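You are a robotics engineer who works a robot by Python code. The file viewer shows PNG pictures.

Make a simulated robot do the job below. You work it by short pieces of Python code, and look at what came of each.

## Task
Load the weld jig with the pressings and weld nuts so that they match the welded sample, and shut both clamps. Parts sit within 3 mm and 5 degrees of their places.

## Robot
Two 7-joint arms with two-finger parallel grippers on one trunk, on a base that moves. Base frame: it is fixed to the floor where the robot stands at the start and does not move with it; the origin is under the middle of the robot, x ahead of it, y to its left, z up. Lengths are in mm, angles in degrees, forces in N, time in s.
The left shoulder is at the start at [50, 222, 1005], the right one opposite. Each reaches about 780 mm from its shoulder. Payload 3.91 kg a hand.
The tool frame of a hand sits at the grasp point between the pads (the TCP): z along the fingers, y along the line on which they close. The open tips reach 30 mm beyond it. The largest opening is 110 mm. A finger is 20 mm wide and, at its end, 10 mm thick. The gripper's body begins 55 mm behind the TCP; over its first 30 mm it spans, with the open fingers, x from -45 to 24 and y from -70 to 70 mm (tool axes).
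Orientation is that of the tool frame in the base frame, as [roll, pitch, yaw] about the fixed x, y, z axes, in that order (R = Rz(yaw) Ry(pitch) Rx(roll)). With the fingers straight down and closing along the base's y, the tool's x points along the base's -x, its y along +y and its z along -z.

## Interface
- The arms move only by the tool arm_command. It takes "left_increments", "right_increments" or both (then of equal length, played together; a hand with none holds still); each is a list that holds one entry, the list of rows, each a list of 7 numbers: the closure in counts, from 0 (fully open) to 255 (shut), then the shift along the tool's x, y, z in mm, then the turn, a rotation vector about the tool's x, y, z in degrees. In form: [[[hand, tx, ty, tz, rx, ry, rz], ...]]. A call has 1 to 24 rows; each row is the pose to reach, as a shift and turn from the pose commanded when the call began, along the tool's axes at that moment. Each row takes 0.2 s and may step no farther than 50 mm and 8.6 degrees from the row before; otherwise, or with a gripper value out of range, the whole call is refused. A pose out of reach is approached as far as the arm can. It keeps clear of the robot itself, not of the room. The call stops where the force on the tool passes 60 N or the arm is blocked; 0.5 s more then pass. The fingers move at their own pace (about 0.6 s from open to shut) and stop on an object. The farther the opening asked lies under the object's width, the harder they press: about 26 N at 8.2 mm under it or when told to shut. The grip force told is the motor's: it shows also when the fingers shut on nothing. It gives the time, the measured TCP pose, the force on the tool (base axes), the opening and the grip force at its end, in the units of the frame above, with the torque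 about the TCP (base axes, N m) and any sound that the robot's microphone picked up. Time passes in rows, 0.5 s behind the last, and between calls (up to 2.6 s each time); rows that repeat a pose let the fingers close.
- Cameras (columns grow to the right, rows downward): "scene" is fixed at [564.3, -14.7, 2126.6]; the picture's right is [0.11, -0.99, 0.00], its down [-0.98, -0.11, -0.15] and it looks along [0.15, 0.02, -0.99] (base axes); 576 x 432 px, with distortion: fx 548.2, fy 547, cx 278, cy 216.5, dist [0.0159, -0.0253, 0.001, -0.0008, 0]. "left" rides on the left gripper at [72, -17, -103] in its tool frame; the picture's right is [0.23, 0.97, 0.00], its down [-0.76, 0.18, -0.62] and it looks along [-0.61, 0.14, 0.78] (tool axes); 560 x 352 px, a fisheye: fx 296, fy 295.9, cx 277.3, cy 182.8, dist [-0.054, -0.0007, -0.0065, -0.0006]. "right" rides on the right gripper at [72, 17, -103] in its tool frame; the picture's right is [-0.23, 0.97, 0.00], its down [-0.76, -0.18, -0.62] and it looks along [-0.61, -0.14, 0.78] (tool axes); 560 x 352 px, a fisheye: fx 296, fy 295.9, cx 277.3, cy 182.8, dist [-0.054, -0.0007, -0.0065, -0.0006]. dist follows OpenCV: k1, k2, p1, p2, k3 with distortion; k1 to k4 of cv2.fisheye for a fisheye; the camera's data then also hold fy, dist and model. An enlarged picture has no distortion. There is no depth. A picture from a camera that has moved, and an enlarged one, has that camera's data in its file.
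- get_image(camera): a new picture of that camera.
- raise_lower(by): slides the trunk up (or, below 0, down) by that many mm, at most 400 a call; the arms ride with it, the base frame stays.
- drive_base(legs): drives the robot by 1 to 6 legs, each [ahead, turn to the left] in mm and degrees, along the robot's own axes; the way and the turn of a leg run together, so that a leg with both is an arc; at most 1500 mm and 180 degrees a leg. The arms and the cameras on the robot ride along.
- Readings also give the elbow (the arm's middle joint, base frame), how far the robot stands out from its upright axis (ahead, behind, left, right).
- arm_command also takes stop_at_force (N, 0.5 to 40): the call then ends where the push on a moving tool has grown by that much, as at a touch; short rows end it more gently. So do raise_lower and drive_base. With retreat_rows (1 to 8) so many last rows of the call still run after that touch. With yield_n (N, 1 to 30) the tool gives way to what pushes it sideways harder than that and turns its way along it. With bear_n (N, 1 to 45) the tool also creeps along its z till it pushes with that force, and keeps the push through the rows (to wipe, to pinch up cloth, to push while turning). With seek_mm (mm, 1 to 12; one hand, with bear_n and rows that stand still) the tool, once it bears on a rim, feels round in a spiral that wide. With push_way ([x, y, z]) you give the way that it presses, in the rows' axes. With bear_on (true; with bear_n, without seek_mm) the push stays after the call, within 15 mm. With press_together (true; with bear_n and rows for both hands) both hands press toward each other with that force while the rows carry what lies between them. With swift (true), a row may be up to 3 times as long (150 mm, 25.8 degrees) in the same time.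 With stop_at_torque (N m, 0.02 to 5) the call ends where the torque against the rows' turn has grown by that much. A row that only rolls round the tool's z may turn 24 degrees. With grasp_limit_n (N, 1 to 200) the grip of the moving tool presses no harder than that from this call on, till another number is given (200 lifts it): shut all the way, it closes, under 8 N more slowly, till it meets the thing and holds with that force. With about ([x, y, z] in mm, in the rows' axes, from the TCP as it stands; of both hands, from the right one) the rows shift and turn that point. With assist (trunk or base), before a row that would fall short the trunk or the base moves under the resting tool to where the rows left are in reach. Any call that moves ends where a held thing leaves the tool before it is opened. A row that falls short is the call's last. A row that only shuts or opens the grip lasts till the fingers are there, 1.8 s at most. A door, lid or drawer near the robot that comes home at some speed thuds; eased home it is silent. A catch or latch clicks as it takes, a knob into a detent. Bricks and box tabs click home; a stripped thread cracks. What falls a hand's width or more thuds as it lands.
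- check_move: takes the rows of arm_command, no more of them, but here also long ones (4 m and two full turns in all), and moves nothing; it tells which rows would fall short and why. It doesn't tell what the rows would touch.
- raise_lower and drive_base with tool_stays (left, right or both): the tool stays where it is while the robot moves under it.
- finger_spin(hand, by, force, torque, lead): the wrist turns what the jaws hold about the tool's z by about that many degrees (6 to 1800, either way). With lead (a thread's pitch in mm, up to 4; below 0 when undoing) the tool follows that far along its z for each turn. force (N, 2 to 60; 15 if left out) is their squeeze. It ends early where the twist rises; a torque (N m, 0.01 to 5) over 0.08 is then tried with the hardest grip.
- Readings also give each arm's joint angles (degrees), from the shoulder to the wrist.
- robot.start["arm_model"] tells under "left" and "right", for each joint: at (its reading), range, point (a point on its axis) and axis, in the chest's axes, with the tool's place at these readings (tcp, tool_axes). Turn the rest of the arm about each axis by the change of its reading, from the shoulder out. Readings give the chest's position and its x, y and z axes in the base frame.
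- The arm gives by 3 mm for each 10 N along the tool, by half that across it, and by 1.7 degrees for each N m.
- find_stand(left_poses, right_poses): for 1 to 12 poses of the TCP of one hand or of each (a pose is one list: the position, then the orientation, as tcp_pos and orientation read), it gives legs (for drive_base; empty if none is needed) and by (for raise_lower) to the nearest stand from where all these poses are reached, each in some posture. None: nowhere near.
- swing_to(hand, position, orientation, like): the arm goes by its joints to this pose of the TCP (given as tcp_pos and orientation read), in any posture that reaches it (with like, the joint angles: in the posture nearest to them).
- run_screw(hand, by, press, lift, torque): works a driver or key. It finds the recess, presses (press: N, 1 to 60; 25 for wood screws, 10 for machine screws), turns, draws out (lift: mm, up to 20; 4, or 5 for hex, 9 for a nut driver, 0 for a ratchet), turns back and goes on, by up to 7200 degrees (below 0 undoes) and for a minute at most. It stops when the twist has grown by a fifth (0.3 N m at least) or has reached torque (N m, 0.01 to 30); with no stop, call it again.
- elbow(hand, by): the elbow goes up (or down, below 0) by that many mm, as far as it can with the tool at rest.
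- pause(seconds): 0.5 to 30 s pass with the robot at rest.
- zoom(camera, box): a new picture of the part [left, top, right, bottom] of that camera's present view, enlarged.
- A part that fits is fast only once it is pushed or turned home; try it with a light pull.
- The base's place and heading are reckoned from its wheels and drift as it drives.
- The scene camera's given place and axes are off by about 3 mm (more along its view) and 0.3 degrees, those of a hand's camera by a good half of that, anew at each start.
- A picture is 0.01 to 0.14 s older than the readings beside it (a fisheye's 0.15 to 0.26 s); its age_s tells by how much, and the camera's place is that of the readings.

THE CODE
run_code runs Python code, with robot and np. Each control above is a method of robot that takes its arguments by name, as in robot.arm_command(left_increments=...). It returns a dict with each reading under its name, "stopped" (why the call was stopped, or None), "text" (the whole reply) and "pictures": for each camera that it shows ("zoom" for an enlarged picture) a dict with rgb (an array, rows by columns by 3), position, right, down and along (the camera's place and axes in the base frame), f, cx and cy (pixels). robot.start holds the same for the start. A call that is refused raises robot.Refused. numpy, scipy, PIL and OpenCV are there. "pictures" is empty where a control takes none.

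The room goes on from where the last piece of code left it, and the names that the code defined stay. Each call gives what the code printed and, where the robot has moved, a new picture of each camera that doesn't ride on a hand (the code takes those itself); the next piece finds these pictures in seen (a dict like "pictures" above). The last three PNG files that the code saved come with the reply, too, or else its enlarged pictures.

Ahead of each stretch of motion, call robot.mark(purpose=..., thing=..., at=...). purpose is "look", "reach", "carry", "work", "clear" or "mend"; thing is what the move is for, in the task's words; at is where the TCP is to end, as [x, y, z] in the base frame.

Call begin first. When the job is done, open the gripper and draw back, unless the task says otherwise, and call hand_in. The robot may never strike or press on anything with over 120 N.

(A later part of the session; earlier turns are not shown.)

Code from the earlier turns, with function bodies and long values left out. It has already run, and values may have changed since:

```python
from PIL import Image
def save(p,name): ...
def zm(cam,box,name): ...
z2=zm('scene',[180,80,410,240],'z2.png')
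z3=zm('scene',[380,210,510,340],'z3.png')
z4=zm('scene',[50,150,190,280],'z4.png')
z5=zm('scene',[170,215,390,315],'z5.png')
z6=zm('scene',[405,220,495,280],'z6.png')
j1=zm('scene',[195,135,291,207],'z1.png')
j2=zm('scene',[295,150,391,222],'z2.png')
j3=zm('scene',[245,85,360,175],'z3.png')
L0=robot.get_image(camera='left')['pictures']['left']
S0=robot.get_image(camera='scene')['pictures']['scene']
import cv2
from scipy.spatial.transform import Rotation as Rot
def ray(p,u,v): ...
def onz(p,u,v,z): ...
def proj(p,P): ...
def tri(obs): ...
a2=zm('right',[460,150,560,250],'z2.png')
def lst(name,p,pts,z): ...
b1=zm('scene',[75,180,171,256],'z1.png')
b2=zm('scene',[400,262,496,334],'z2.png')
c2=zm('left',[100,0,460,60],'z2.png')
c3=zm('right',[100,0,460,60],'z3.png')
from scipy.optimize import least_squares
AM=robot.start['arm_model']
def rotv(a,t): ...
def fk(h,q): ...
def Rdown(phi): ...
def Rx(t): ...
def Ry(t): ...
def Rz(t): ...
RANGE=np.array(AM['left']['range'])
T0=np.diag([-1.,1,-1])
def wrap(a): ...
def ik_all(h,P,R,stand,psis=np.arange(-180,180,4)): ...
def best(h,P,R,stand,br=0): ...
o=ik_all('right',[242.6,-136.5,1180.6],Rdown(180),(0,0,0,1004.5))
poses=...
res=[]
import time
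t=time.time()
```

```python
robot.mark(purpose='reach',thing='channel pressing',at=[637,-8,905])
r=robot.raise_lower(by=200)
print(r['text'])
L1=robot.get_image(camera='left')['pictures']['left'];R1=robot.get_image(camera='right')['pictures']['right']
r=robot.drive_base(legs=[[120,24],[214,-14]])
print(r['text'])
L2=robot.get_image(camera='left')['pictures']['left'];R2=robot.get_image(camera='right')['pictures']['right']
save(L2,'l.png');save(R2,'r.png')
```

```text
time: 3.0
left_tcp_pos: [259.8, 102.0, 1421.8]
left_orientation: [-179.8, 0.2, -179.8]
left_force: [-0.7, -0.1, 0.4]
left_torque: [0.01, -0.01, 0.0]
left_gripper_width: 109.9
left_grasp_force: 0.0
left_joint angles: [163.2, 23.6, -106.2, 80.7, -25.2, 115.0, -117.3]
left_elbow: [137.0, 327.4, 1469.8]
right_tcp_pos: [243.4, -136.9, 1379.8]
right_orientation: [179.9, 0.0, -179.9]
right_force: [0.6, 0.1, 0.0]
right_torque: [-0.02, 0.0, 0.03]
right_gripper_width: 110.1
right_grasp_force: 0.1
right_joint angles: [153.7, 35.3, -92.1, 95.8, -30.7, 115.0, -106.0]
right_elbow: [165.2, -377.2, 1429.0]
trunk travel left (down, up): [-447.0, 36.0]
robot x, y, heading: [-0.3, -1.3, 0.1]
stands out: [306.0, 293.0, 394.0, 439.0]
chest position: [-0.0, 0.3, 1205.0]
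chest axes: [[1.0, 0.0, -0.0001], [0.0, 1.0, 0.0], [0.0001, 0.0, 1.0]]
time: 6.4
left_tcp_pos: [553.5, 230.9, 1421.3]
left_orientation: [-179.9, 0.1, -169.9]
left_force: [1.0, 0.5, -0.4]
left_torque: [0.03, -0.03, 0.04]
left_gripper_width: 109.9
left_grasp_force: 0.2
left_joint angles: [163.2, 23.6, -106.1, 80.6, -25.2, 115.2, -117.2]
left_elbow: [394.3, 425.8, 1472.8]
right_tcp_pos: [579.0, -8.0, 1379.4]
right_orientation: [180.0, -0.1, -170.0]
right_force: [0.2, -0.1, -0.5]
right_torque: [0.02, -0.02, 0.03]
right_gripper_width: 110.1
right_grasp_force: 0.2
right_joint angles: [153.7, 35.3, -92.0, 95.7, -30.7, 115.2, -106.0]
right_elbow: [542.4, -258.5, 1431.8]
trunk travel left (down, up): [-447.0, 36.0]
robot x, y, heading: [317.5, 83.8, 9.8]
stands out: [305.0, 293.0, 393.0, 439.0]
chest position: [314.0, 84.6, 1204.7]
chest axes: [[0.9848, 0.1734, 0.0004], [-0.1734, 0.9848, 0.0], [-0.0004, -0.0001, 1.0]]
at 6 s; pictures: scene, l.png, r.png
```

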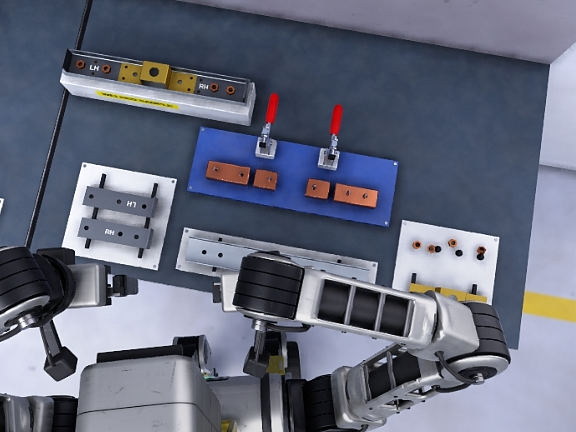

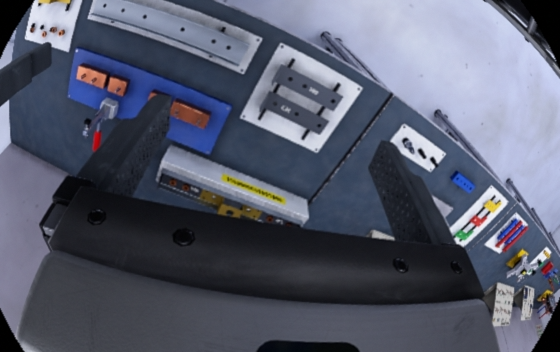

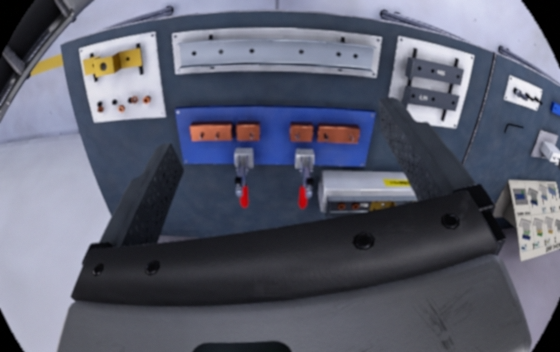

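```python
last=r
r2a=zm('right',[172,95,272,175],'z1.png')
r2b=zm('right',[280,95,380,175],'z2.png')
r2c=zm('right',[222,130,326,220],'z3.png')
```

```text
at 6 s; pictures: z1.png, z2.png, z3.png
```

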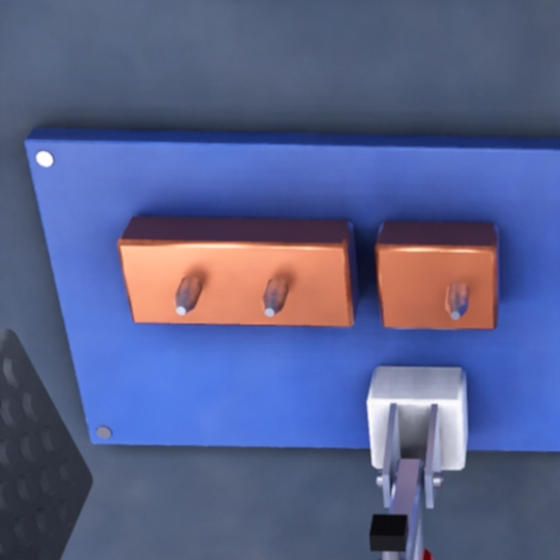

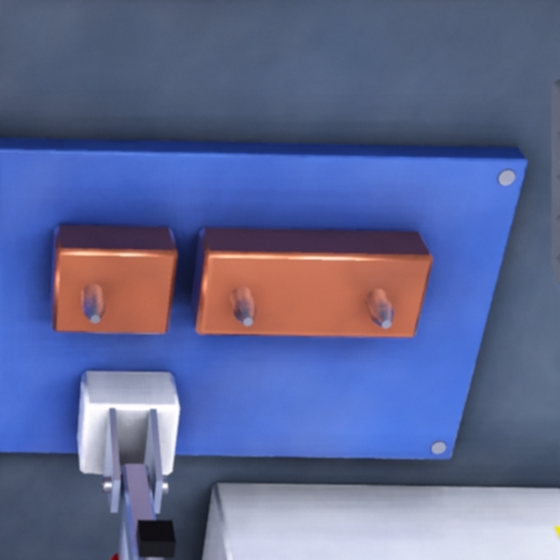

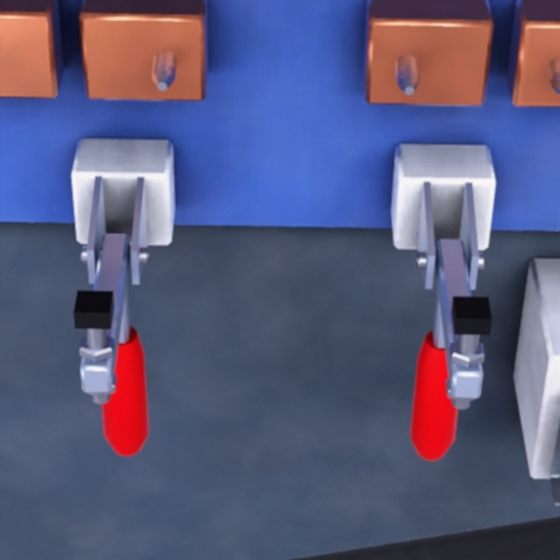

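```python
l2a=zm('left',[55,55,150,160],'z1.png')
r2d=zm('right',[88,75,168,130],'z2.png')
l2b=zm('left',[238,38,368,158],'z3.png')
```

```text
at 6 s; pictures: z1.png, z2.png, z3.png
```

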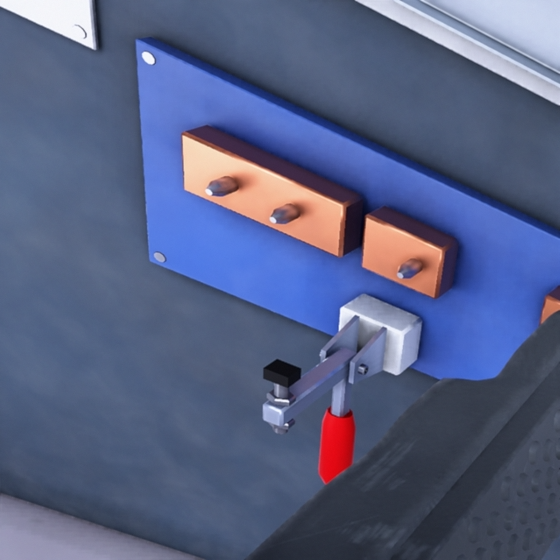

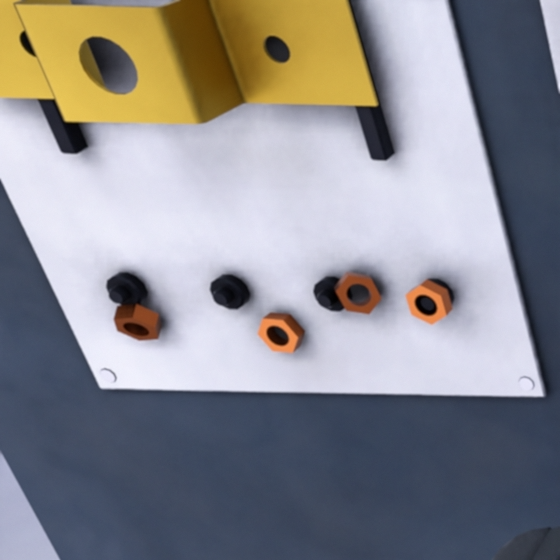

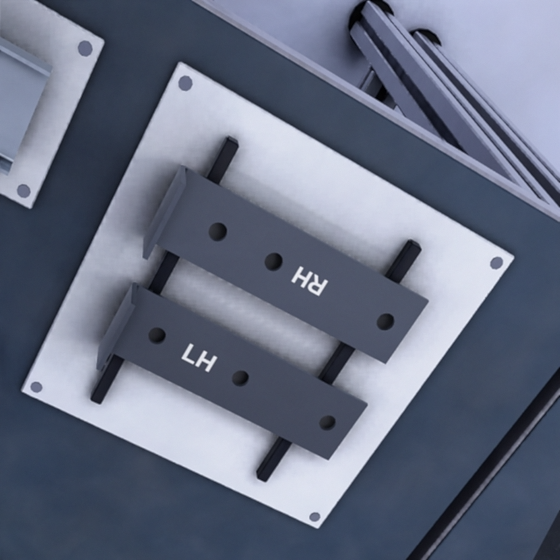

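```python
r2e=zm('right',[168,20,278,85],'z1.png')
r2f=zm('right',[278,20,388,85],'z2.png')
l2c=zm('left',[190,5,270,80],'z3.png')
```

```text
at 6 s; pictures: z1.png, z2.png, z3.png
```

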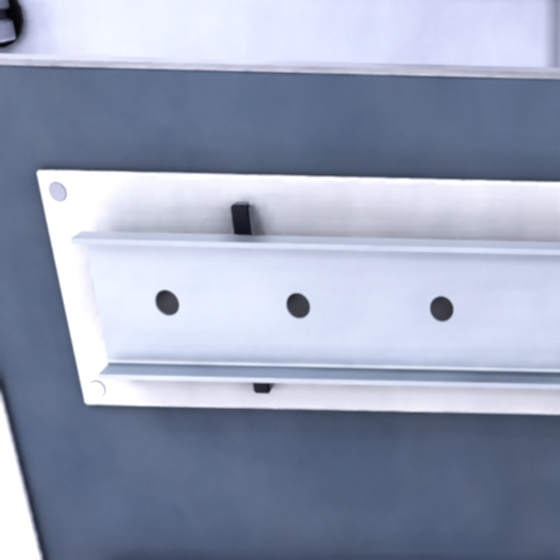

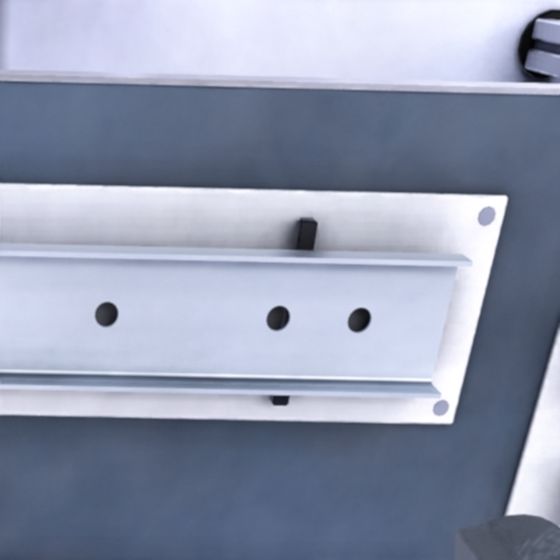

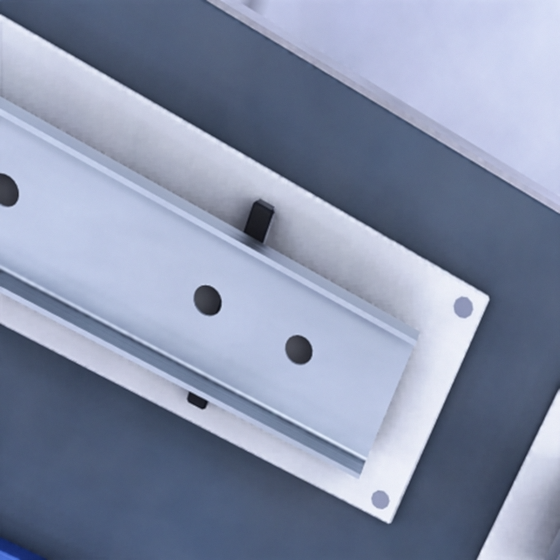

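```python
OBS=[]
def add(cam,station,p,**pts):
    for k,(u,v) in pts.items(): OBS.append((k,cam,station,p,float(u),float(v)))
add('scene','S',z5,c6=(89.5,183.5),c5=(131.5,191.5),c4=(221,207.5),c3=(338,229),c2=(412.5,243),c1=(480,255.5),mFL=(23.5,220.5),mBL=(43.5,128.5),mFR=(519.5,312),mBR=(535,218))
add('scene','S',z4,lFL=(102,333),lFR=(403,388.5),lBL=(170,52.5),lBR=(464,105.5))
add('scene','S',b1,LH3=(107,93.5),LH2=(264.5,123.5),LH1=(407.5,151.5),RH4=(79,273.5),RH5=(272,308.5),RH6=(363.5,325.5),LHfB=(468.5,95.5),LHfF=(444,205),RHfB=(443.5,274.5),RHfF=(421,386))
add('scene','S',z3,rFR=(421.5,392),rFL=(111.5,335),rBR=(457.5,99.5),rBL=(154.5,45))
add('scene','S',b2,hatL=(148.5,201.5),hatT=(313.5,226.5),hatR=(420.5,252))
add('scene','S',z2,jBL=(57.5,141.5),jBR=(539,227),jFR=(516,375),jFL=(25.5,287))
add('scene','S',j1,p1=(118.5,198.5),p2=(274.5,227),p3=(446,257.5))
add('scene','S',j2,p4=(117,215.5),p5=(326,253),p6=(426,271))
add('scene','S',z6,n1=(78.5,184),n2=(167,208),n3=(307,172),n4=(492,213))
add('right','R2',r2a,jFR=(44.5,158.5),jBR=(104,432),p6=(181,311),p5=(269.5,312),p4=(455.5,315))
add('right','R2',r2b,jFL=(506.5,177.5),jBL=(438.5,447.5),p3=(95,318),p2=(247.5,321),p1=(387,323))
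add('right','R2',r2d,rBR=(108,375.5),rBL=(526,383),hatL=(277,49),hatT=(108.5,65.5),n1=(426.5,304.5),n2=(358,294),n3=(278,335.5),n4=(135.5,328.5))
add('right','R2',r2e,mFR=(57.5,191),mBR=(97.5,388),c1=(167,302.5),c2=(297.5,305.5),c3=(441.5,308.5))
add('right','R2',r2f,c4=(106,314),c5=(277.5,318),c6=(359,320),mFL=(486.5,215.5),mBL=(441,407.5))
add('left','L2',l2a,jFR=(148.5,58),jBR=(159.5,257.5),p6=(209,191),p5=(273.5,219),p4=(401,275),rBL=(80,31.5))
add('left','L2',l2b,lFR=(185,83),lFL=(496,263),lBR=(36,386.5),lBL=(315,516.5),RH6=(218,231.5),RH5=(273.5,261.5),RH4=(385.5,321.5),LH1=(157,335),LH2=(240,378),LH3=(327,423))
add('left','L2',l2c,c5=(207.5,300),c6=(299,349.5),mFL=(463,307),mBL=(380,499))
from scipy.sparse import lil_matrix
def corr(p,c,s):
    A=np.stack([p['right'],p['down'],p['along']],1).astype(float)
    d=c+s
    A2=A@Rot.from_rotvec(np.radians(d[3:6])).as_matrix()
    q=dict(p);q['position']=np.array(p['position'])+A@d[:3];q['right'],q['down'],q['along']=A2.T
    return q
CAM={};STN={};PT={}
def bundle(verbose=True,st_sig=(0.4,0.08)):
    names=sorted({o[0] for o in OBS if len({x[2] for x in OBS if x[0]==o[0]})>1})
    obs=[o for o in OBS if o[0] in names]
    cams=['scene','left','right'];sts=sorted({o[2] for o in obs if o[1]!='scene'})
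    P0=np.array([tri([(o[3],o[4],o[5]) for o in obs if o[0]==n])[0] for n in names])
    x0=np.r_[np.zeros(6*(3+len(sts))),P0.ravel()];k=6*(3+len(sts))
    pos=np.array([o[3]['position'] for o in obs],float);A=np.array([np.stack([o[3]['right'],o[3]['down'],o[3]['along']],1) for o in obs],float)
    dc=np.array([np.linalg.solve(a,ray(o[3],o[4],o[5])[1]) for a,o in zip(A,obs)])
    w=np.array([min(o[3]['f']/0.7,2500) for o in obs])
    ci=np.array([cams.index(o[1]) for o in obs]);si=np.array([3+sts.index(o[2]) if o[1]!='scene' else -1 for o in obs]);pi=np.array([names.index(o[0]) for o in obs])
    sig=np.r_[[10,10,6,.4,.4,.8],[1.8]*3,[.2]*3,[1.8]*3,[.2]*3,np.tile([st_sig[0]]*3+[st_sig[1]]*3,len(sts))]
    def f(x):
        C=np.vstack([x[:k].reshape(-1,6),np.zeros(6)]);P=x[k:].reshape(-1,3)
        d=C[ci]+C[si]
        o=pos+np.einsum('nij,nj->ni',A,d[:,:3])
        dd=np.einsum('nij,nj->ni',A,Rot.from_rotvec(np.radians(d[:,3:])).apply(dc))
        v=P[pi]-o;v/=np.linalg.norm(v,axis=1)[:,None]
        return np.r_[(np.cross(v,dd)*w[:,None]).ravel(),x[:k]/sig]
    s=least_squares(f,x0,loss='soft_l1',f_scale=2.,x_scale='jac')
    C=s.x[:k].reshape(-1,6)
    for i,c in enumerate(cams): CAM[c]=C[i]
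    for i,c in enumerate(sts): STN[c]=C[3+i]
    for n,P in zip(names,s.x[k:].reshape(-1,3)): PT[n]=P
    e=np.linalg.norm(s.fun[:3*len(obs)].reshape(-1,3),axis=1)
    print('rms',np.sqrt((e**2).mean()),[(obs[i][0],obs[i][2],round(e[i],1)) for i in np.argsort(-e)[:5]])
    print(CAM)
    if verbose:
        print(STN)
        for n in names: print(n,PT[n])
def cp(cam,st,p): return corr(p,CAM[cam],STN.get(st,np.zeros(6)))
bundle()
```

```text
rms 0.33855449954889333 [('jBR', 'L2', np.float64(1.0)), ('n2', 'S', np.float64(0.9)), ('p6', 'L2', np.float64(0.8)), ('mFL', 'S', np.float64(0.8)), ('jFL', 'S', np.float64(0.8))]
{'scene': array([ 4.13, -2.51, -0.52,  0.08,  0.28,  0.39]), 'left': array([-0.44,  0.48,  0.47, -0.02,  0.08, -0.05]), 'right': array([ 0.21, -0.69, -0.56,  0.01, -0.  ,  0.02])}
{'L2': array([-0.02,  0.02,  0.02, -0.  ,  0.01, -0.01]), 'R2': array([ 0.01, -0.03, -0.03,  0.  , -0.  ,  0.  ])}
LH1 [746.49 308.33 868.62]
LH2 [751.77 367.67 869.09]
LH3 [757.1  432.72 870.66]
RH4 [682.97 433.22 869.  ]
RH5 [677.04 353.6  869.13]
RH6 [674.12 316.02 869.07]
c1 [ 628.81 -189.68  870.42]
c2 [ 633.4  -130.26  870.22]
c3 [638.76 -64.61 868.21]
c4 [646.84  38.88 866.57]
c5 [652.59 118.42 867.92]
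c6 [655.62 156.36 867.42]
hatL [ 610.   -353.87  870.56]
hatT [ 606.07 -405.3   906.04]
jBL [944.95 195.74 867.88]
jBR [ 909.81 -265.04  869.14]
jFL [802.68 207.35 866.57]
jFR [ 767.13 -254.52  868.7 ]
lBL [830.97 465.03 855.63]
lBR [814.55 251.98 856.66]
lFL [628.45 480.23 856.42]
lFR [612.23 267.8  855.28]
mBL [700.79 204.58 857.15]
mBR [ 667.35 -236.96  857.61]
mFL [617.6  211.2  856.45]
mFR [ 583.63 -229.93  859.52]
n1 [ 722.76 -328.26  874.94]
n2 [ 717.76 -361.9   870.05]
n3 [ 736.88 -411.8   867.08]
n4 [ 728.41 -477.9   870.43]
p1 [844.86 150.13 914.14]
p2 [839.95  89.94 915.16]
p3 [835.14  24.47 914.72]
p4 [827.54 -78.66 915.  ]
p5 [ 821.16 -158.16  915.9 ]
p6 [ 818.13 -195.82  916.68]
rBL [ 771.68 -300.32  859.55]
rBR [ 755.62 -512.62  860.  ]
at 6 s; pictures: none, as the robot has not moved
```

```python
def T(*obs):
    X,e=tri([(cp(c,s,p),u,v) for c,s,p,u,v in obs]);return np.round(X,1),e
Sx=lambda p,u,v:('scene','S',p,u,v)
print('ch corner FL top',T(Sx(z5,39,206),('right','R2',r2f,471,262),('left','L2',l2c,417,340)))
print('ch corner BL top',T(Sx(z5,49,143),('right','R2',r2f,440,396),('left','L2',l2c,358,477)))
print('padR',T(Sx(j3,428,349),('right','R2',r2c,93,310),('left','L2',l2a,281,374)))
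print('padL',T(Sx(j3,95,289),('right','R2',r2c,472,315)))
print('armtopR',T(Sx(j3,439,280),('right','R2',r2c,96,382),('left','L2',l2a,272,414)))
print('handle end R',T(Sx(j3,462,95),('right','R2',r2c,127,456)),'L',T(Sx(j3,153,40),('right','R2',r2c,431,460)))
print('handle start R',T(Sx(j3,438,238),('right','R2',r2c,124,334),('left','L2',l2a,340,413)))
print('pivot R',T(Sx(j3,393,326),('right','R2',r2c,148,257),('left','L2',l2a,365,370)),T(Sx(j3,454,336),('right','R2',r2c,82,256)))
print('pivot L',T(Sx(j3,142,281),('right','R2',r2c,418,261)))

def pose(h,r=None):
    r=r or last
    return np.array(r[h+'_tcp_pos'],float),Rot.from_euler('xyz',r[h+'_orientation'],degrees=True).as_matrix()
def cnt(w): return float(np.clip(round((110-w)/110*255),0,255))
GRIP={'left':0.,'right':0.}
def path(h,wps,vmax=46.,wmax=8.2,blend=0.35,ramp=2.,n=None,start=None):
    """wps: list of (P,R,counts). returns absolute poses, corners rounded, eased"""
    P0,R0=start or pose(h)
    Ps=[P0]+[np.array(w[0],float) for w in wps];Rs=[Rot.from_matrix(R0)]+[Rot.from_matrix(w[1]) for w in wps]
    Gs=[GRIP[h]]
    for w in wps: Gs.append(Gs[-1] if len(w)<3 or w[2] is None else w[2])
    def mix(a,b,t): return (a[0]+(b[0]-a[0])*t,a[1]*Rot.from_rotvec((a[1].inv()*b[1]).as_rotvec()*t),a[2]+(b[2]-a[2])*t)
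    def dist(a,b): return max(np.linalg.norm(a[0]-b[0])/vmax,np.degrees((a[1].inv()*b[1]).magnitude())/wmax,1e-6)
    N=list(zip(Ps,Rs,Gs));D=[N[0]];cur=N[0]
    for i in range(1,len(N)):
        if i<len(N)-1:
            d1,d2=dist(N[i-1],N[i]),dist(N[i],N[i+1]);b=blend*min(d1,d2)
            a=mix(N[i],N[i-1],b/d1);c=mix(N[i],N[i+1],b/d2)
            D+=[mix(cur,a,t) for t in np.linspace(0,1,12)[1:]]
            D+=[mix(mix(a,N[i],t),mix(N[i],c,t),t) for t in np.linspace(0,1,10)[1:]];cur=c
        else: D+=[mix(cur,N[i],t) for t in np.linspace(0,1,12)[1:]]
    s=np.r_[0,np.cumsum([dist(a,b) for a,b in zip(D,D[1:])])]
    def prof(m):
        k=np.arange(m)+.5;return np.minimum(1,np.minimum(k,m-k)/ramp)
    m=2
    while prof(m).sum()<s[-1]: m+=1
    m=max(m,n or 0);ss=np.cumsum(prof(m));ss=ss/ss[-1]*s[-1];out=[]
    for x in ss:
        j=min(np.searchsorted(s,x,side='right')-1,len(D)-2);q=mix(D[j],D[j+1],(x-s[j])/(s[j+1]-s[j]));out.append((q[0],q[1].as_matrix(),q[2]))
    return out
def rows(abs_,ref):
    P0,R0=ref
    return [[float(round(g))]+[float(x) for x in R0.T@(P-P0)]+[float(x) for x in Rot.from_matrix(R0.T@R).as_rotvec(degrees=True)] for P,R,g in abs_]
def brief(h,r=None):
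    r=r or last
    print(h,'t',r['time'],'stop',r['stopped'],'pos',r[h+'_tcp_pos'],'ori',r[h+'_orientation'],'F',r[h+'_force'],'M',r[h+'_torque'],'w',r[h+'_gripper_width'],'g',r[h+'_grasp_force'],'q',r[h+'_joint angles'],'chest',r['chest position'],[l for l in r['text'].split('\n') if 'sound' in l.lower() or 'heard' in l.lower() or 'mean' in l.lower()])
def play(h,abs_,**kw):
    global last
    ref=pose(h);k=int(np.ceil(len(abs_)/24));sz=int(np.ceil(len(abs_)/k))
    for i in range(0,len(abs_),sz):
        seg=abs_[i:i+sz]
        last=robot.arm_command(**{h+'_increments':[rows(seg,ref)]},**kw);GRIP[h]=float(round(seg[-1][2]));ref=seg[-1][:2]
        if last['stopped']: break
    brief(h);return last
def chk(h,abs_):
    st=int(np.ceil(len(abs_)/24));a=abs_[::-1][::st][::-1]
    print(len(abs_),'rows:',robot.check_move(**{h+'_increments':[rows(a,pose(h))]})['text'])
ANG=-4.4
pa=path('right',[([640,-13,1100],Rdown(90+ANG),cnt(84)),([642.8,-12.9,965],Rdown(90+ANG),cnt(84))])
chk('right',pa)
pb=path('right',[([640,-13,1100],Rdown(90+ANG)),([642.8,-12.9,895],Rdown(90+ANG)),([650,-13,980],Rdown(90+ANG)),([715,-15,1090],Rdown(ANG)),([815,-25,1040],Rdown(ANG-90)),([831,-27,920],Rdown(ANG-90))])
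chk('right',pb)
```

```text
ch corner FL top (array([630.5, 197.5, 882.7]), [2.26, 1.3, 1.03])
ch corner BL top (array([685.8, 193.1, 887.9]), [0.56, 0.09, 0.57])
padR (array([ 871.6, -104. , 1009.7]), [0.16, 0.5, 0.56])
padL (array([ 883.8,   43.2, 1007.1]), [0.06, 0.06])
armtopR (array([ 899.9, -105.7, 1018.5]), [0.68, 0.55, 0.82])
handle end R (array([1013.6, -114.2,  941.1]), [0.3, 0.3]) L (array([1025.9,   32.1,  939.3]), [0.69, 0.69])
handle start R (array([ 945.5, -109. ,  933.9]), [0.53, 1.39, 0.94])
pivot R (array([901.3, -92.2, 934.2]), [0.22, 0.29, 0.11]) (array([ 899.8, -121. ,  933.5]), [0.1, 0.1])
pivot L (array([910.8,  26.1, 933.2]), [0.26, 0.26])
18 rows: every row is in reach
44 rows: right hand would fall short: row 14, 15, 16, 17, 18, 19, 20, 21, 22 (row 14: joint 7 at its end (1 is at the shoulder); short by 6.0 mm and 113.0 degrees; another posture of the arm reaches the last pose; with assist the robot looks for a place from which the rows are in reach)
at 6 s; pictures: scene
```

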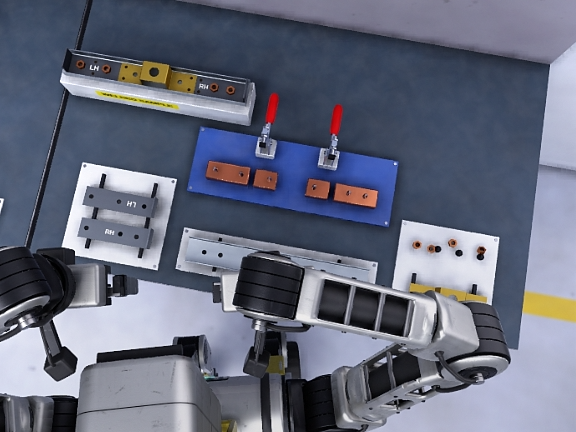

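```python
def rows(abs_,ref):
    P0,R0=ref;out=[];prev=np.zeros(3)
    for P,R,g in abs_:
        v=Rot.from_matrix(R0.T@R).as_rotvec(degrees=True);a=np.linalg.norm(v)
        if a>1:
            v2=v*(a-360)/a
            if np.linalg.norm(v2-prev)<np.linalg.norm(v-prev): v=v2
        prev=v;out.append([float(round(g))]+[float(x) for x in R0.T@(P-P0)]+[float(x) for x in v])
    return out
chk('right',pb)
```

```text
44 rows: every row is in reach
at 6 s; pictures: scene
```

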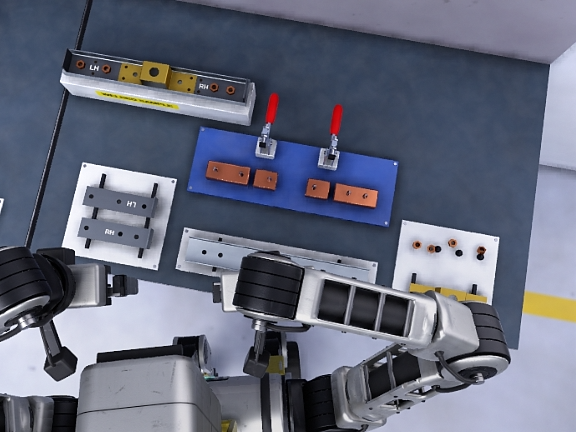

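```python
robot.mark(purpose='reach',thing='channel pressing',at=[643,-13,895])
play('right',pa)
ST={}
def snap(h,name):
    p=robot.get_image(camera=h)['pictures'][h];ST[name]=(h,p,pose(h));save(p,h[0]+'.png');return p
R3=snap('right','R3')
r3a=zm('right',[100,0,460,260],'z1.png')
```

```text
right t 10.4 stop None pos [643.7, -12.5, 966.8] ori [179.7, -0.3, 85.5] F [0.4, 1.3, -0.1] M [0.02, -0.04, -0.01] w 84.3 g 0.1 q [113.8, 41.4, -127.3, 133.3, -91.2, 62.6, 10.9] chest [315.1, 86.7, 1204.5] []
at 10 s; pictures: scene, r.png, z1.png
```

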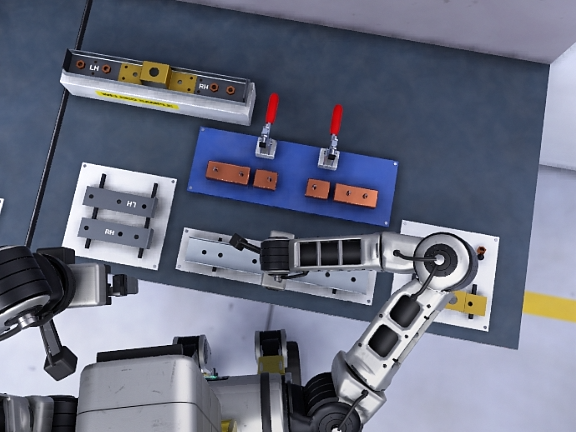

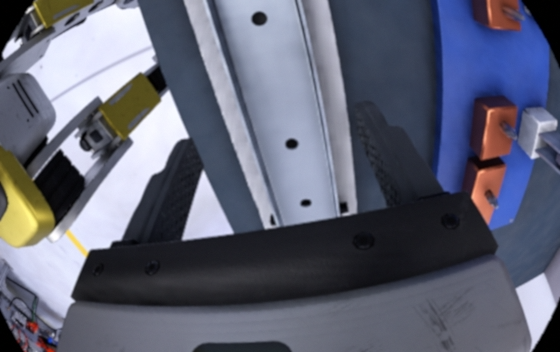

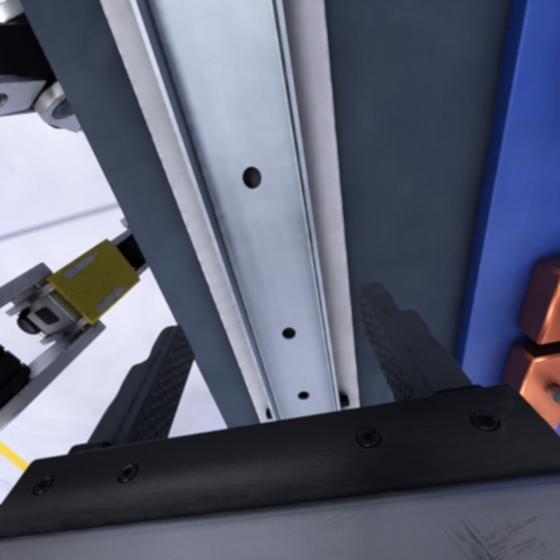

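```python
from PIL import ImageDraw
TILE={}
def look(h,st,items,size=24.,cols=4,tile=200,name='m.png',pic=None):
    """items: names or (name,P). Crops, size mm wide, centred on the predicted point"""
    p=pic or (ST[st][1] if h!='scene' else S0);H,W=p['rgb'].shape[:2];tiles=[]
    for it in items:
        n,P=(it,PT[it]) if isinstance(it,str) else it
        if (np.array(P)-p['position'])@p['along']<=0: continue
        u,v=proj(cp(h,st,p),P)[0]
        if not(2<u<W-2 and 2<v<H-2): print(n,'out of view');continue
        rad=max(size/2/np.linalg.norm(np.array(P)-p['position'])*p['f']*1.4,24)
        box=[int(max(0,u-rad)),int(max(0,v-rad)),int(min(W,u+rad)),int(min(H,v+rad))]
        z=robot.zoom(camera=h,box=box)['pictures']['zoom']
        # re-aim: virtual pinhole looking straight at the point
        zc=cp(h,st,z);d=np.array(P)-zc['position'];dist=np.linalg.norm(d);d/=dist
        rt=np.cross(zc['down'],d);rt/=np.linalg.norm(rt);dn=np.cross(d,rt);f=tile/size*dist;c=(tile-1)/2
        Kv=np.array([[f,0,c],[0,f,c],[0,0,1]]);Kz=np.array([[z['f'],0,z['cx']],[0,z['f'],z['cy']],[0,0,1]])
        Hm=Kz@np.linalg.inv(np.stack([zc['right'],zc['down'],zc['along']],1))@np.stack([rt,dn,d],1)@np.linalg.inv(Kv)
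        im=cv2.warpPerspective(z['rgb'],Hm,(tile,tile),flags=cv2.INTER_CUBIC|cv2.WARP_INVERSE_MAP)
        TILE[(st,n)]=(h,z,Hm,im,((len(tiles)%cols)*tile,(len(tiles)//cols)*tile));tiles.append((n,im))
    M=Image.new('RGB',(tile*min(cols,len(tiles)),tile*((len(tiles)-1)//cols+1)));dr=ImageDraw.Draw(M)
    for i,(n,im) in enumerate(tiles):
        x,y=(i%cols)*tile,(i//cols)*tile;M.paste(Image.fromarray(im),(x,y));dr.text((x+3,y+3),n,fill=(0,255,0))
        dr.rectangle([x+tile//2-1,y+tile//2-1,x+tile//2,y+tile//2],fill=(0,255,0))
    M.save(name)
def tpix(st,n,x,y,mont=True):
    h,z,Hm,im,off=TILE[(st,n)]
    if mont: x,y=x-off[0],y-off[1]
    q=Hm@[x,y,1];return (h,st,z,q[0]/q[2],q[1]/q[2])
def addt(st,**pts):
    for n,(x,y) in pts.items():
        h,s,z,u,v=tpix(st,n,x,y);OBS.append((n,h,st,z,u,v))
look('right','R3',['c4','c3','c2','p3','p4','p5','p6','jFR'],size=30)
```

```text
at 10 s; pictures: m.png
```

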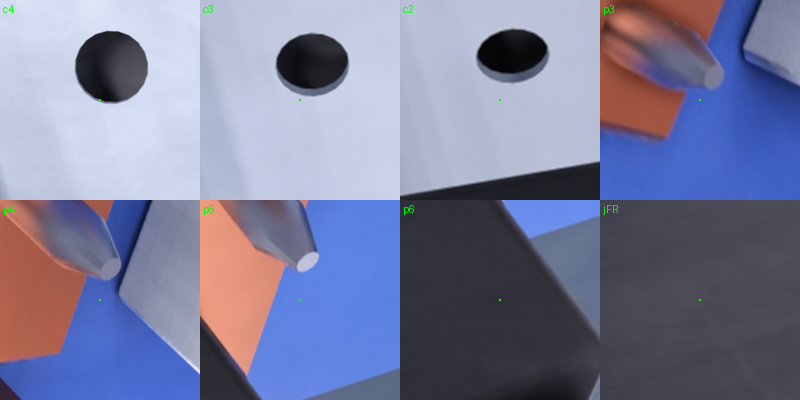

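```python
addt('R3',c4=(111.5,67),c3=(312,64.5),c2=(512.5,55.5),p3=(714,77),p4=(110,268),p5=(307.5,261))
bundle(st_sig=(0.6,0.12))
```

```text
rms 0.3394398578827305 [('jBR', 'L2', np.float64(1.0)), ('n2', 'S', np.float64(0.9)), ('p6', 'L2', np.float64(0.9)), ('mFL', 'S', np.float64(0.7)), ('jFL', 'S', np.float64(0.7))]
{'scene': array([ 4.01, -3.77, -3.89,  0.16,  0.23,  0.35]), 'left': array([-0.07,  1.12,  1.03, -0.13,  0.15, -0.02]), 'right': array([ 0.31,  0.02,  0.32, -0.09,  0.1 ,  0.05])}
{'L2': array([-0.01,  0.12,  0.11, -0.04,  0.05, -0.01]), 'R2': array([ 0.06, -0.12, -0.01,  0.01,  0.02,  0.03]), 'R3': array([-0.03,  0.12,  0.04, -0.04,  0.01, -0.01])}
LH1 [749.61 311.5  866.22]
LH2 [754.85 371.11 866.86]
LH3 [760.14 436.46 868.65]
RH4 [685.64 436.88 866.93]
RH5 [679.75 356.89 866.85]
RH6 [676.84 319.14 866.7 ]
c1 [ 631.82 -189.37  865.7 ]
c2 [ 636.58 -129.73  864.26]
c3 [641.72 -63.43 864.36]
c4 [649.82  40.73 862.57]
c5 [655.37 120.62 865.03]
c6 [658.37 158.74 864.69]
hatL [ 613.   -354.77  865.25]
hatT [ 609.01 -406.59  900.93]
jBL [949.19 198.51 865.59]
jBR [ 914.65 -265.    864.87]
jFL [806.17 210.09 864.12]
jFR [ 771.07 -254.52  864.16]
lBL [834.35 468.99 853.78]
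lBR [818.12 254.97 854.06]
lFL [630.83 484.03 854.45]
lFR [614.72 270.66 852.71]
mBL [703.73 207.24 854.57]
mBR [ 670.67 -236.92  852.74]
mFL [620.13 213.81 853.87]
mFR [ 586.4  -229.95  854.34]
n1 [ 726.48 -328.83  870.08]
n2 [ 721.49 -362.74  865.01]
n3 [ 740.79 -412.99  861.89]
n4 [ 732.33 -479.61  865.02]
p1 [848.61 152.56 911.68]
p2 [843.77  92.06 912.45]
p3 [838.78  26.23 912.38]
p4 [831.42 -77.51 911.8 ]
p5 [ 825.42 -157.66  911.67]
p6 [ 822.2  -195.44  912.86]
rBL [ 775.73 -300.63  854.76]
rBR [ 759.77 -514.57  854.45]
at 10 s; pictures: none, as the robot has not moved
```

```python
def grip_rows(pa,g,n=1): return pa+[(pa[-1][0],pa[-1][1],g)]*n
pa=path('right',[([645.8,-11.4,892],Rdown(90-4.36),cnt(76))],vmax=25)
play('right',grip_rows(pa,255,2))
R4=snap('right','R4')
look('right','R4',['c4','c3','p3','p4','p5'],size=30)
```

```text
right t 12.4 stop None pos [645.0, -11.0, 891.7] ori [-179.9, 0.4, 85.6] F [0.5, -0.5, 0.3] M [0.0, 0.02, -0.01] w 58.0 g 26.0 q [96.6, 40.3, -126.1, 127.3, -106.1, 62.2, 13.7] chest [315.7, 84.7, 1206.7] ['left_mean force: [0.14, 0.0, -0.08]', 'right_mean force: [-0.47, -0.43, 0.22]']
p3 out of view
p4 out of view
at 12 s; pictures: scene, r.png, m.png
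```

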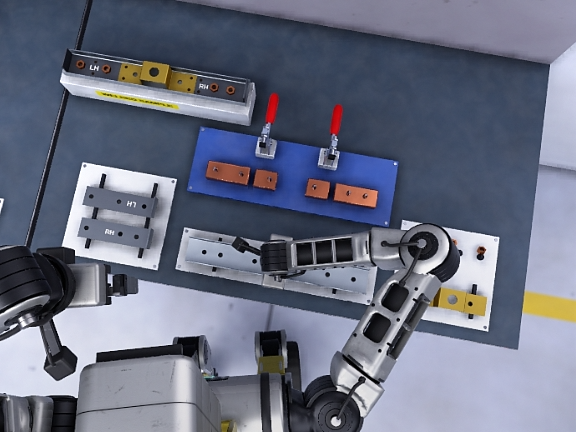

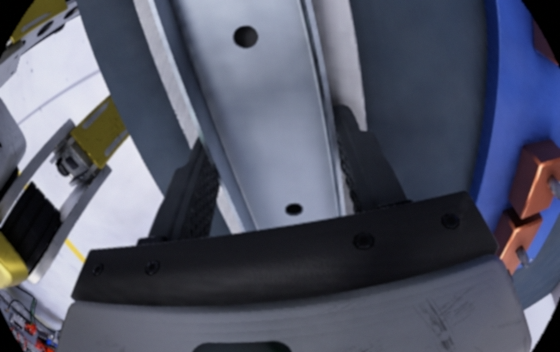

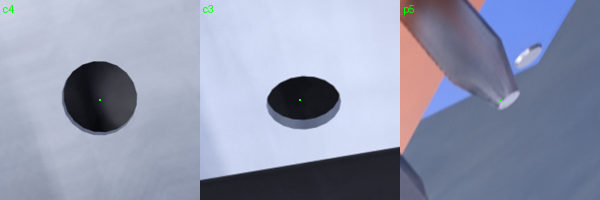

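```python
def tray_(st,n,x,y):
    h,s,z,u,v=tpix(st,n,x,y);o,d=ray(corr(z,CAM[h],np.zeros(6)),u,v);P,R=ST[st][2];return R.T@(o-P),R.T@d
def intool(st,n,x,y,zt):
    o,d=tray_(st,n,x,y);return o+d*(zt-o[2])/d[2]
for zt in (26,27,28):
    a,b=intool('R4','c4',99.5,98,zt),intool('R4','c3',303.5,102.5,zt);print(a,b,np.linalg.norm(a-b))
JA=-4.35
JC=(PT['p3']+PT['p4'])/2;print(JC)
robot.mark(purpose='carry',thing='channel pressing',at=[835,-26,917])
pa=path('right',[([648,-11.5,985],Rdown(85.6)),([690,-14,1092],Rdown(35)),([760,-20,1092],Rdown(-55)),([805,-23,1040],Rdown(JA-90)),([822,-24.6,985],Rdown(JA-90)),([835,-25.6,958],Rdown(JA-90))],blend=0.45)
for P,R,g in pa: print(np.round(P),round(np.degrees(np.arctan2(R[1,0],R[0,0]))),end='; ')
chk('right',pa)
```

```text
[52.78  1.34 26.  ] [-51.46   1.51  26.  ] 104.23405776083484
[52.63  1.2  27.  ] [-52.41   1.37  27.  ] 105.04393425813065
[52.48  1.06 28.  ] [-53.37   1.23  28.  ] 105.85381075542648
[835.1  -25.64 912.09]
[645. -11. 903.] 86; [646. -11. 936.] 86; [650. -12. 981.] 83; [ 656.  -12. 1006.] 75; [ 663.  -12. 1023.] 67; [ 670.  -13. 1040.] 59; [ 676.  -13. 1056.] 52; [ 683.  -14. 1069.] 44; [ 689.  -14. 1079.] 36; [ 696.  -15. 1087.] 28; [ 702.  -15. 1091.] 20; [ 708.  -16. 1092.] 12; [ 714.  -16. 1092.] 4; [ 721.  -17. 1092.] -4; [ 727.  -17. 1092.] -12; [ 733.  -18. 1092.] -20; [ 739.  -18. 1092.] -28; [ 745.  -19. 1092.] -36; [ 752.  -19. 1091.] -44; [ 759.  -20. 1088.] -52; [ 767.  -20. 1082.] -60; [ 775.  -21. 1074.] -68; [ 784.  -22. 1064.] -76; [ 793.  -22. 1054.] -84; [ 803.  -23. 1041.] -92; [818. -24. 999.] -94; [830. -25. 968.] -94; [835. -26. 958.] -94; 28 rows: every row is in reach
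at 12 s; pictures: scene
```

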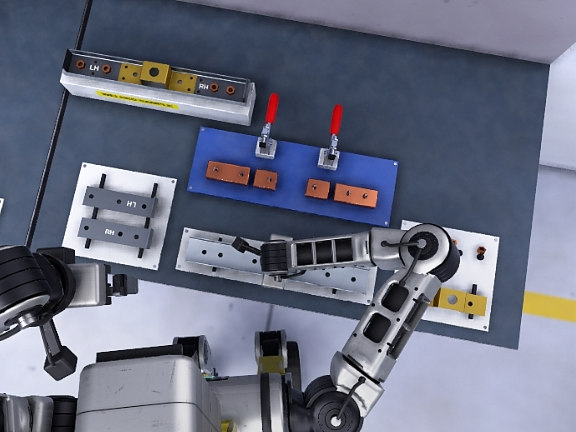

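```python
from scipy.interpolate import PchipInterpolator as PC
P0,R0=pose('right')
dphi=np.r_[0,4.5,[8.4]*20,5.45,2.0];print(dphi.sum())
phis=85.6-np.cumsum(dphi)
k=np.arange(1,25)
xs=PC([0,2,10,24],[P0[0],646,675,735])(k);ys=PC([0,24],[P0[1],-18])(k);zs=PC([0,1,2,4,10,16,24],[P0[2],901,925,990,1088,1088,1040])(k)
pa=[(np.array([x,y,z]),Rdown(f),255) for x,y,z,f in zip(xs,ys,zs,phis)]
chk('right',pa)
play('right',pa)
R5=snap('right','R5')
look('right','R5',['p1','p2','p3','p4','p5'],size=30)
```

```text
179.95
24 rows: every row is in reach
right t 17.7 stop None pos [735.9, -17.6, 1040.1] ori [179.7, 0.3, -93.8] F [0.6, -0.7, -6.5] M [-0.01, 0.01, 0.03] w 58.0 g 26.0 q [124.0, 41.3, -126.3, 114.7, -71.0, 69.2, 165.7] chest [316.5, 85.5, 1204.7] []
p5 out of view
at 18 s; pictures: scene, r.png, m.png
```

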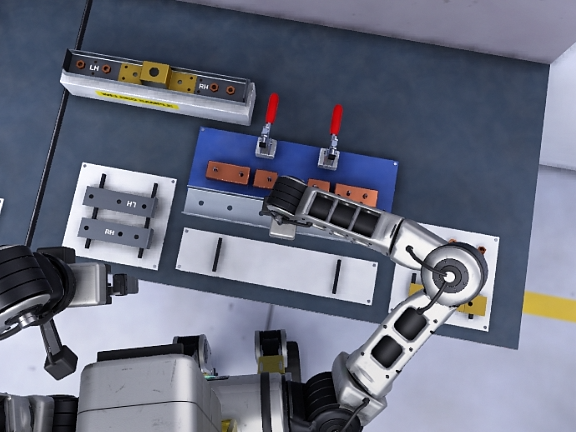

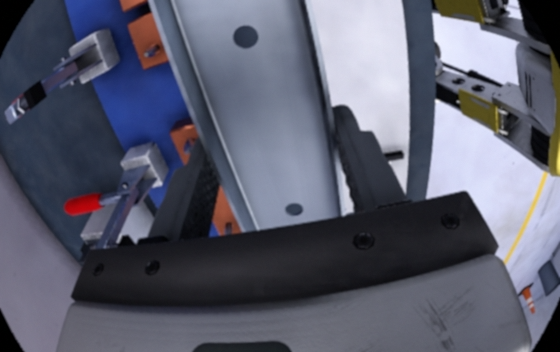

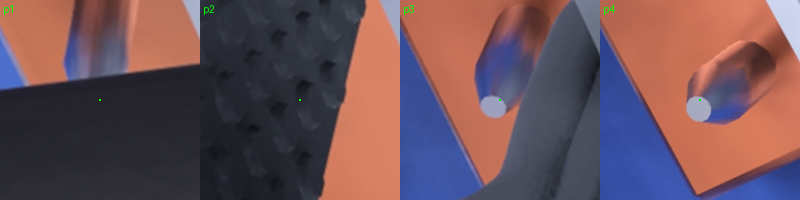

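```python
addt('R5',p3=(492.5,107),p4=(698.5,109))
bundle(False,st_sig=(0.6,0.15))
for n in ['p1','p2','p3','p4','p5','p6','c3','c4','mFL','mBR']: print(n,PT[n])
print(STN)
r5a=zm('right',[0,10,170,140],'z1.png')
r5b=zm('right',[55,115,205,265],'z2.png')
P,R=pose('right')
look('right','R5',[('h4',P+R@[52.8,1.34,26]),('h3',P+R@[-51.5,1.5,26])],size=30)
```

```text
rms 0.3446669416827513 [('jBR', 'L2', np.float64(0.9)), ('p6', 'L2', np.float64(0.9)), ('n2', 'S', np.float64(0.9)), ('mFL', 'S', np.float64(0.7)), ('jFL', 'S', np.float64(0.7))]
{'scene': array([ 4.24, -3.88, -4.45,  0.18,  0.2 ,  0.36]), 'left': array([ 0.13,  1.26,  0.97, -0.14,  0.14, -0.  ]), 'right': array([ 0.44, -0.46,  0.14, -0.07,  0.14,  0.03])}
p1 [849.23 153.26 911.53]
p2 [844.38  92.72 912.23]
p3 [839.82  26.8  911.55]
p4 [831.83 -76.9  911.55]
p5 [ 825.97 -157.2   911.29]
p6 [ 822.78 -195.03  912.37]
c3 [642.1  -62.81 864.22]
c4 [650.16  41.34 862.83]
mFL [620.61 214.62 853.55]
mBR [ 671.15 -236.48  852.03]
{'L2': array([ 0.01,  0.13,  0.1 , -0.08,  0.08, -0.  ]), 'R2': array([ 0.04, -0.01,  0.09, -0.06,  0.02,  0.09]), 'R3': array([-0.08,  0.04,  0.02, -0.04, -0.01, -0.01]), 'R5': array([ 0.09, -0.08, -0.1 ,  0.06,  0.06, -0.06])}
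at 18 s; pictures: z1.png, z2.png, m.png
```

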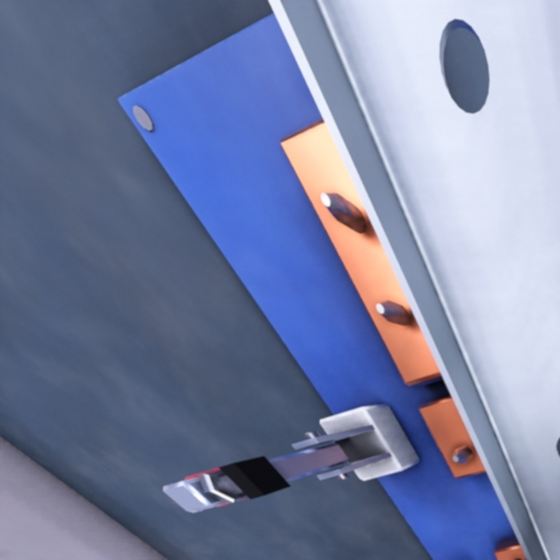

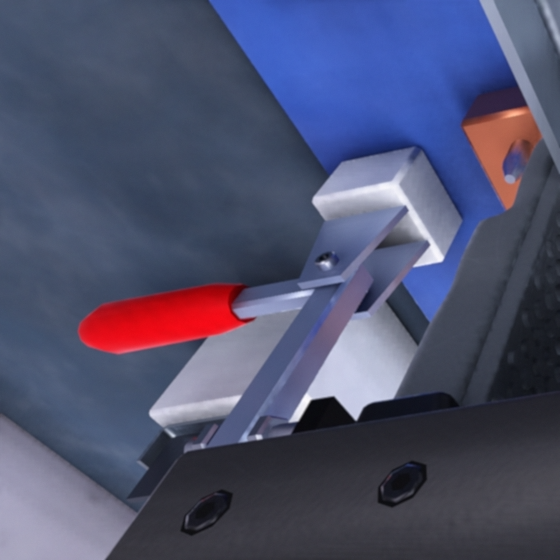

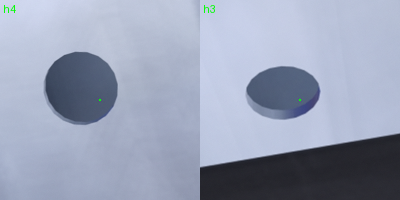

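```python
add('right','R5',r5a,p6=(325.5,200),p5=(380,309),jBR=(143.5,118.5))
def axes(p): return np.stack([p['right'],p['down'],p['along']],1).astype(float)
def pr(P,o): return np.array(P),Rot.from_euler('xyz',o,degrees=True).as_matrix()
R0pic=a2
HE={'right':[(a2,pose('right',robot.start)),(R1,pr([243.4,-136.9,1379.8],[179.9,0,-179.9])),(R2,pr([579,-8,1379.4],[180,-.1,-170]))]+[(ST[s][1],ST[s][2]) for s in ('R3','R4','R5')],
'left':[(L0,pose('left',robot.start)),(L1,pr([259.8,102,1421.8],[-179.8,.2,-179.8])),(L2,pr([553.5,230.9,1421.3],[-179.9,.1,-169.9]))]}
for h in HE:
    for p,(P,R) in HE[h]:
        print(h,R.T@(p['position']-P),Rot.from_matrix(R.T@axes(p)).as_euler('xyz',degrees=True))
```

```text
right [  70.27   15.62 -103.6 ] [-38.6    0.05 103.21]
right [  72.27   17.41 -103.17] [-38.52  -0.03 103.28]
right [  72.89   16.68 -106.27] [-38.61  -0.01 103.13]
right [  73.08   18.51 -103.42] [-38.61  -0.16 103.3 ]
right [  72.08   19.19 -102.94] [-38.61   0.03 103.15]
right [  73.8    16.85 -104.  ] [-38.58  -0.09 103.26]
left [  70.69  -15.61 -103.19] [-38.47   0.12  77.03]
left [  70.    -15.51 -101.89] [-38.4    0.22  77.  ]
left [  72.34  -16.11 -103.6 ] [-38.52   0.01  76.9 ]
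at 18 s; pictures: none, as the robot has not moved
```

```python
Lx=robot.get_image(camera='left')
print(L0['position'],L1['position'],R0pic['position'],R1['position'])
print(L2['position'],Lx['pictures']['left']['position'],Lx.get('left_tcp_pos'),last['left_tcp_pos'])
with np.printoptions(precision=4): print(axes(L2),axes(Lx['pictures']['left']))
```

```text
[ 188.3   86.8 1323.1] [ 189.5   86.6 1523.5] [ 172.3 -121.  1284.2] [ 171.1 -119.8 1483. ]
[ 484.9  202.5 1524.8] [ 486.1  202.9 1524.1] None [554.0, 231.7, 1420.4]
[[-0.394   0.7178  0.574 ]
 [ 0.9191  0.309   0.2443]
 [-0.002   0.6239 -0.7816]] [[-0.3951  0.7174  0.5738]
 [ 0.9186  0.3091  0.246 ]
 [-0.0009  0.6243 -0.7811]]
at 18 s; pictures: none, as the robot has not moved
```

```python
NOM={'right':(np.array([72.,17,-103]),Rot.from_euler('xyz',[-38.57,0,103.24],degrees=True).as_matrix()),'left':(np.array([72.,-17,-103]),Rot.from_euler('xyz',[-38.52,0.05,76.88],degrees=True).as_matrix())}
def fuse(h,p,PR):
    t,A=NOM[h];Rc=Rot.from_matrix(axes(p)@A.T);R=Rot.concatenate([Rc,Rot.from_matrix(PR[1])]).mean().as_matrix()
    return (PR[0]+(p['position']-R@t))/2,R
ST['R2']=('right',R2,HE['right'][2][1]);ST['L2']=('left',L2,HE['left'][2][1])
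for s in list(ST): h,p,PR=ST[s];ST[s]=(h,p,fuse(h,p,PR))
def fixp(p,st):
    if st in ST:
        h,_,(P,R)=ST[st];t,A=NOM[h];p['position']=P+R@t;p['right'],p['down'],p['along']=(R@A).T
    return p
for o in OBS: fixp(o[3],o[2])
for s in ST: fixp(ST[s][1],s)
def snap(h,name):
    p=robot.get_image(camera=h)['pictures'][h];ST[name]=(h,p,fuse(h,p,pose(h)));save(p,h[0]+'.png');return fixp(p,name)
def cp(cam,st,p): return corr(fixp(p,st),CAM[cam],STN.get(st,np.zeros(6)))
def toolpose(st):
    """tool pose with the station's correction"""
    h,p,(P,R)=ST[st];t,A=NOM[h];q=corr(p,np.zeros(6),STN.get(st,np.zeros(6)));R2_=axes(q)@A.T
    return q['position']-R2_@t,R2_
SIG=(0.6,0.07)
bundle(False,st_sig=SIG)
for n in ['p1','p2','p3','p4','p5','p6','c3','c4','mFL','mBR']: print(n,PT[n])
print(STN)
for zt in (25,26,27,28):
    a,b=intool('R4','c4',99.5,98,zt),intool('R4','c3',303.5,102.5,zt);print(a,b,np.linalg.norm(a-b))
    a,b=intool('R5','h4',81,88.5,zt),intool('R5','h3',283,93,zt);print(a,b,np.linalg.norm(a-b))
```

```text
rms 0.37117796216729865 [('p3', 'R2', np.float64(1.1)), ('jBR', 'L2', np.float64(1.0)), ('n2', 'S', np.float64(0.9)), ('jBR', 'R5', np.float64(0.8)), ('p6', 'L2', np.float64(0.8))]
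{'scene': array([ 4.14, -3.53, -2.25,  0.18,  0.19,  0.34]), 'left': array([ 0.08,  1.2 ,  1.49, -0.17,  0.2 , -0.02]), 'right': array([ 0.53, -0.39, -0.52, -0.07,  0.16,  0.01])}
p1 [848.61 153.28 911.6 ]
p2 [843.77  92.85 912.35]
p3 [839.16  27.05 912.1 ]
p4 [831.22 -76.49 911.99]
p5 [ 825.3  -156.45  911.85]
p6 [ 822.32 -194.32  912.42]
c3 [641.9  -62.41 864.73]
c4 [649.85  41.48 863.57]
mFL [620.39 214.41 853.87]
mBR [ 670.95 -235.71  852.49]
{'L2': array([ 0.01,  0.13,  0.15, -0.02,  0.02, -0.  ]), 'R2': array([ 0.16,  0.33,  0.17, -0.06,  0.03,  0.05]), 'R3': array([-0.29, -0.2 ,  0.2 ,  0.  , -0.02, -0.01]), 'R5': array([ 0.18, -0.16, -0.45,  0.05,  0.01, -0.03])}
[53.62  0.8  25.  ] [-50.1    1.03  25.  ] 103.71835155777104
[54.5  -0.61 25.  ] [-49.59  -0.49  25.  ] 104.09564995140684
[53.48  0.66 26.  ] [-51.05   0.89  26.  ] 104.52770811249647
[54.36 -0.75 26.  ] [-50.55  -0.63  26.  ] 104.90466290136467
[53.33  0.52 27.  ] [-52.01   0.75  27.  ] 105.33706466722191
[54.21 -0.89 27.  ] [-51.51  -0.77  27.  ] 105.71367585132252
[53.18  0.38 28.  ] [-52.97   0.62  28.  ] 106.14642122194734
[54.06 -1.03 28.  ] [-52.46  -0.91  28.  ] 106.52268880128038
at 18 s; pictures: none, as the robot has not moved
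```

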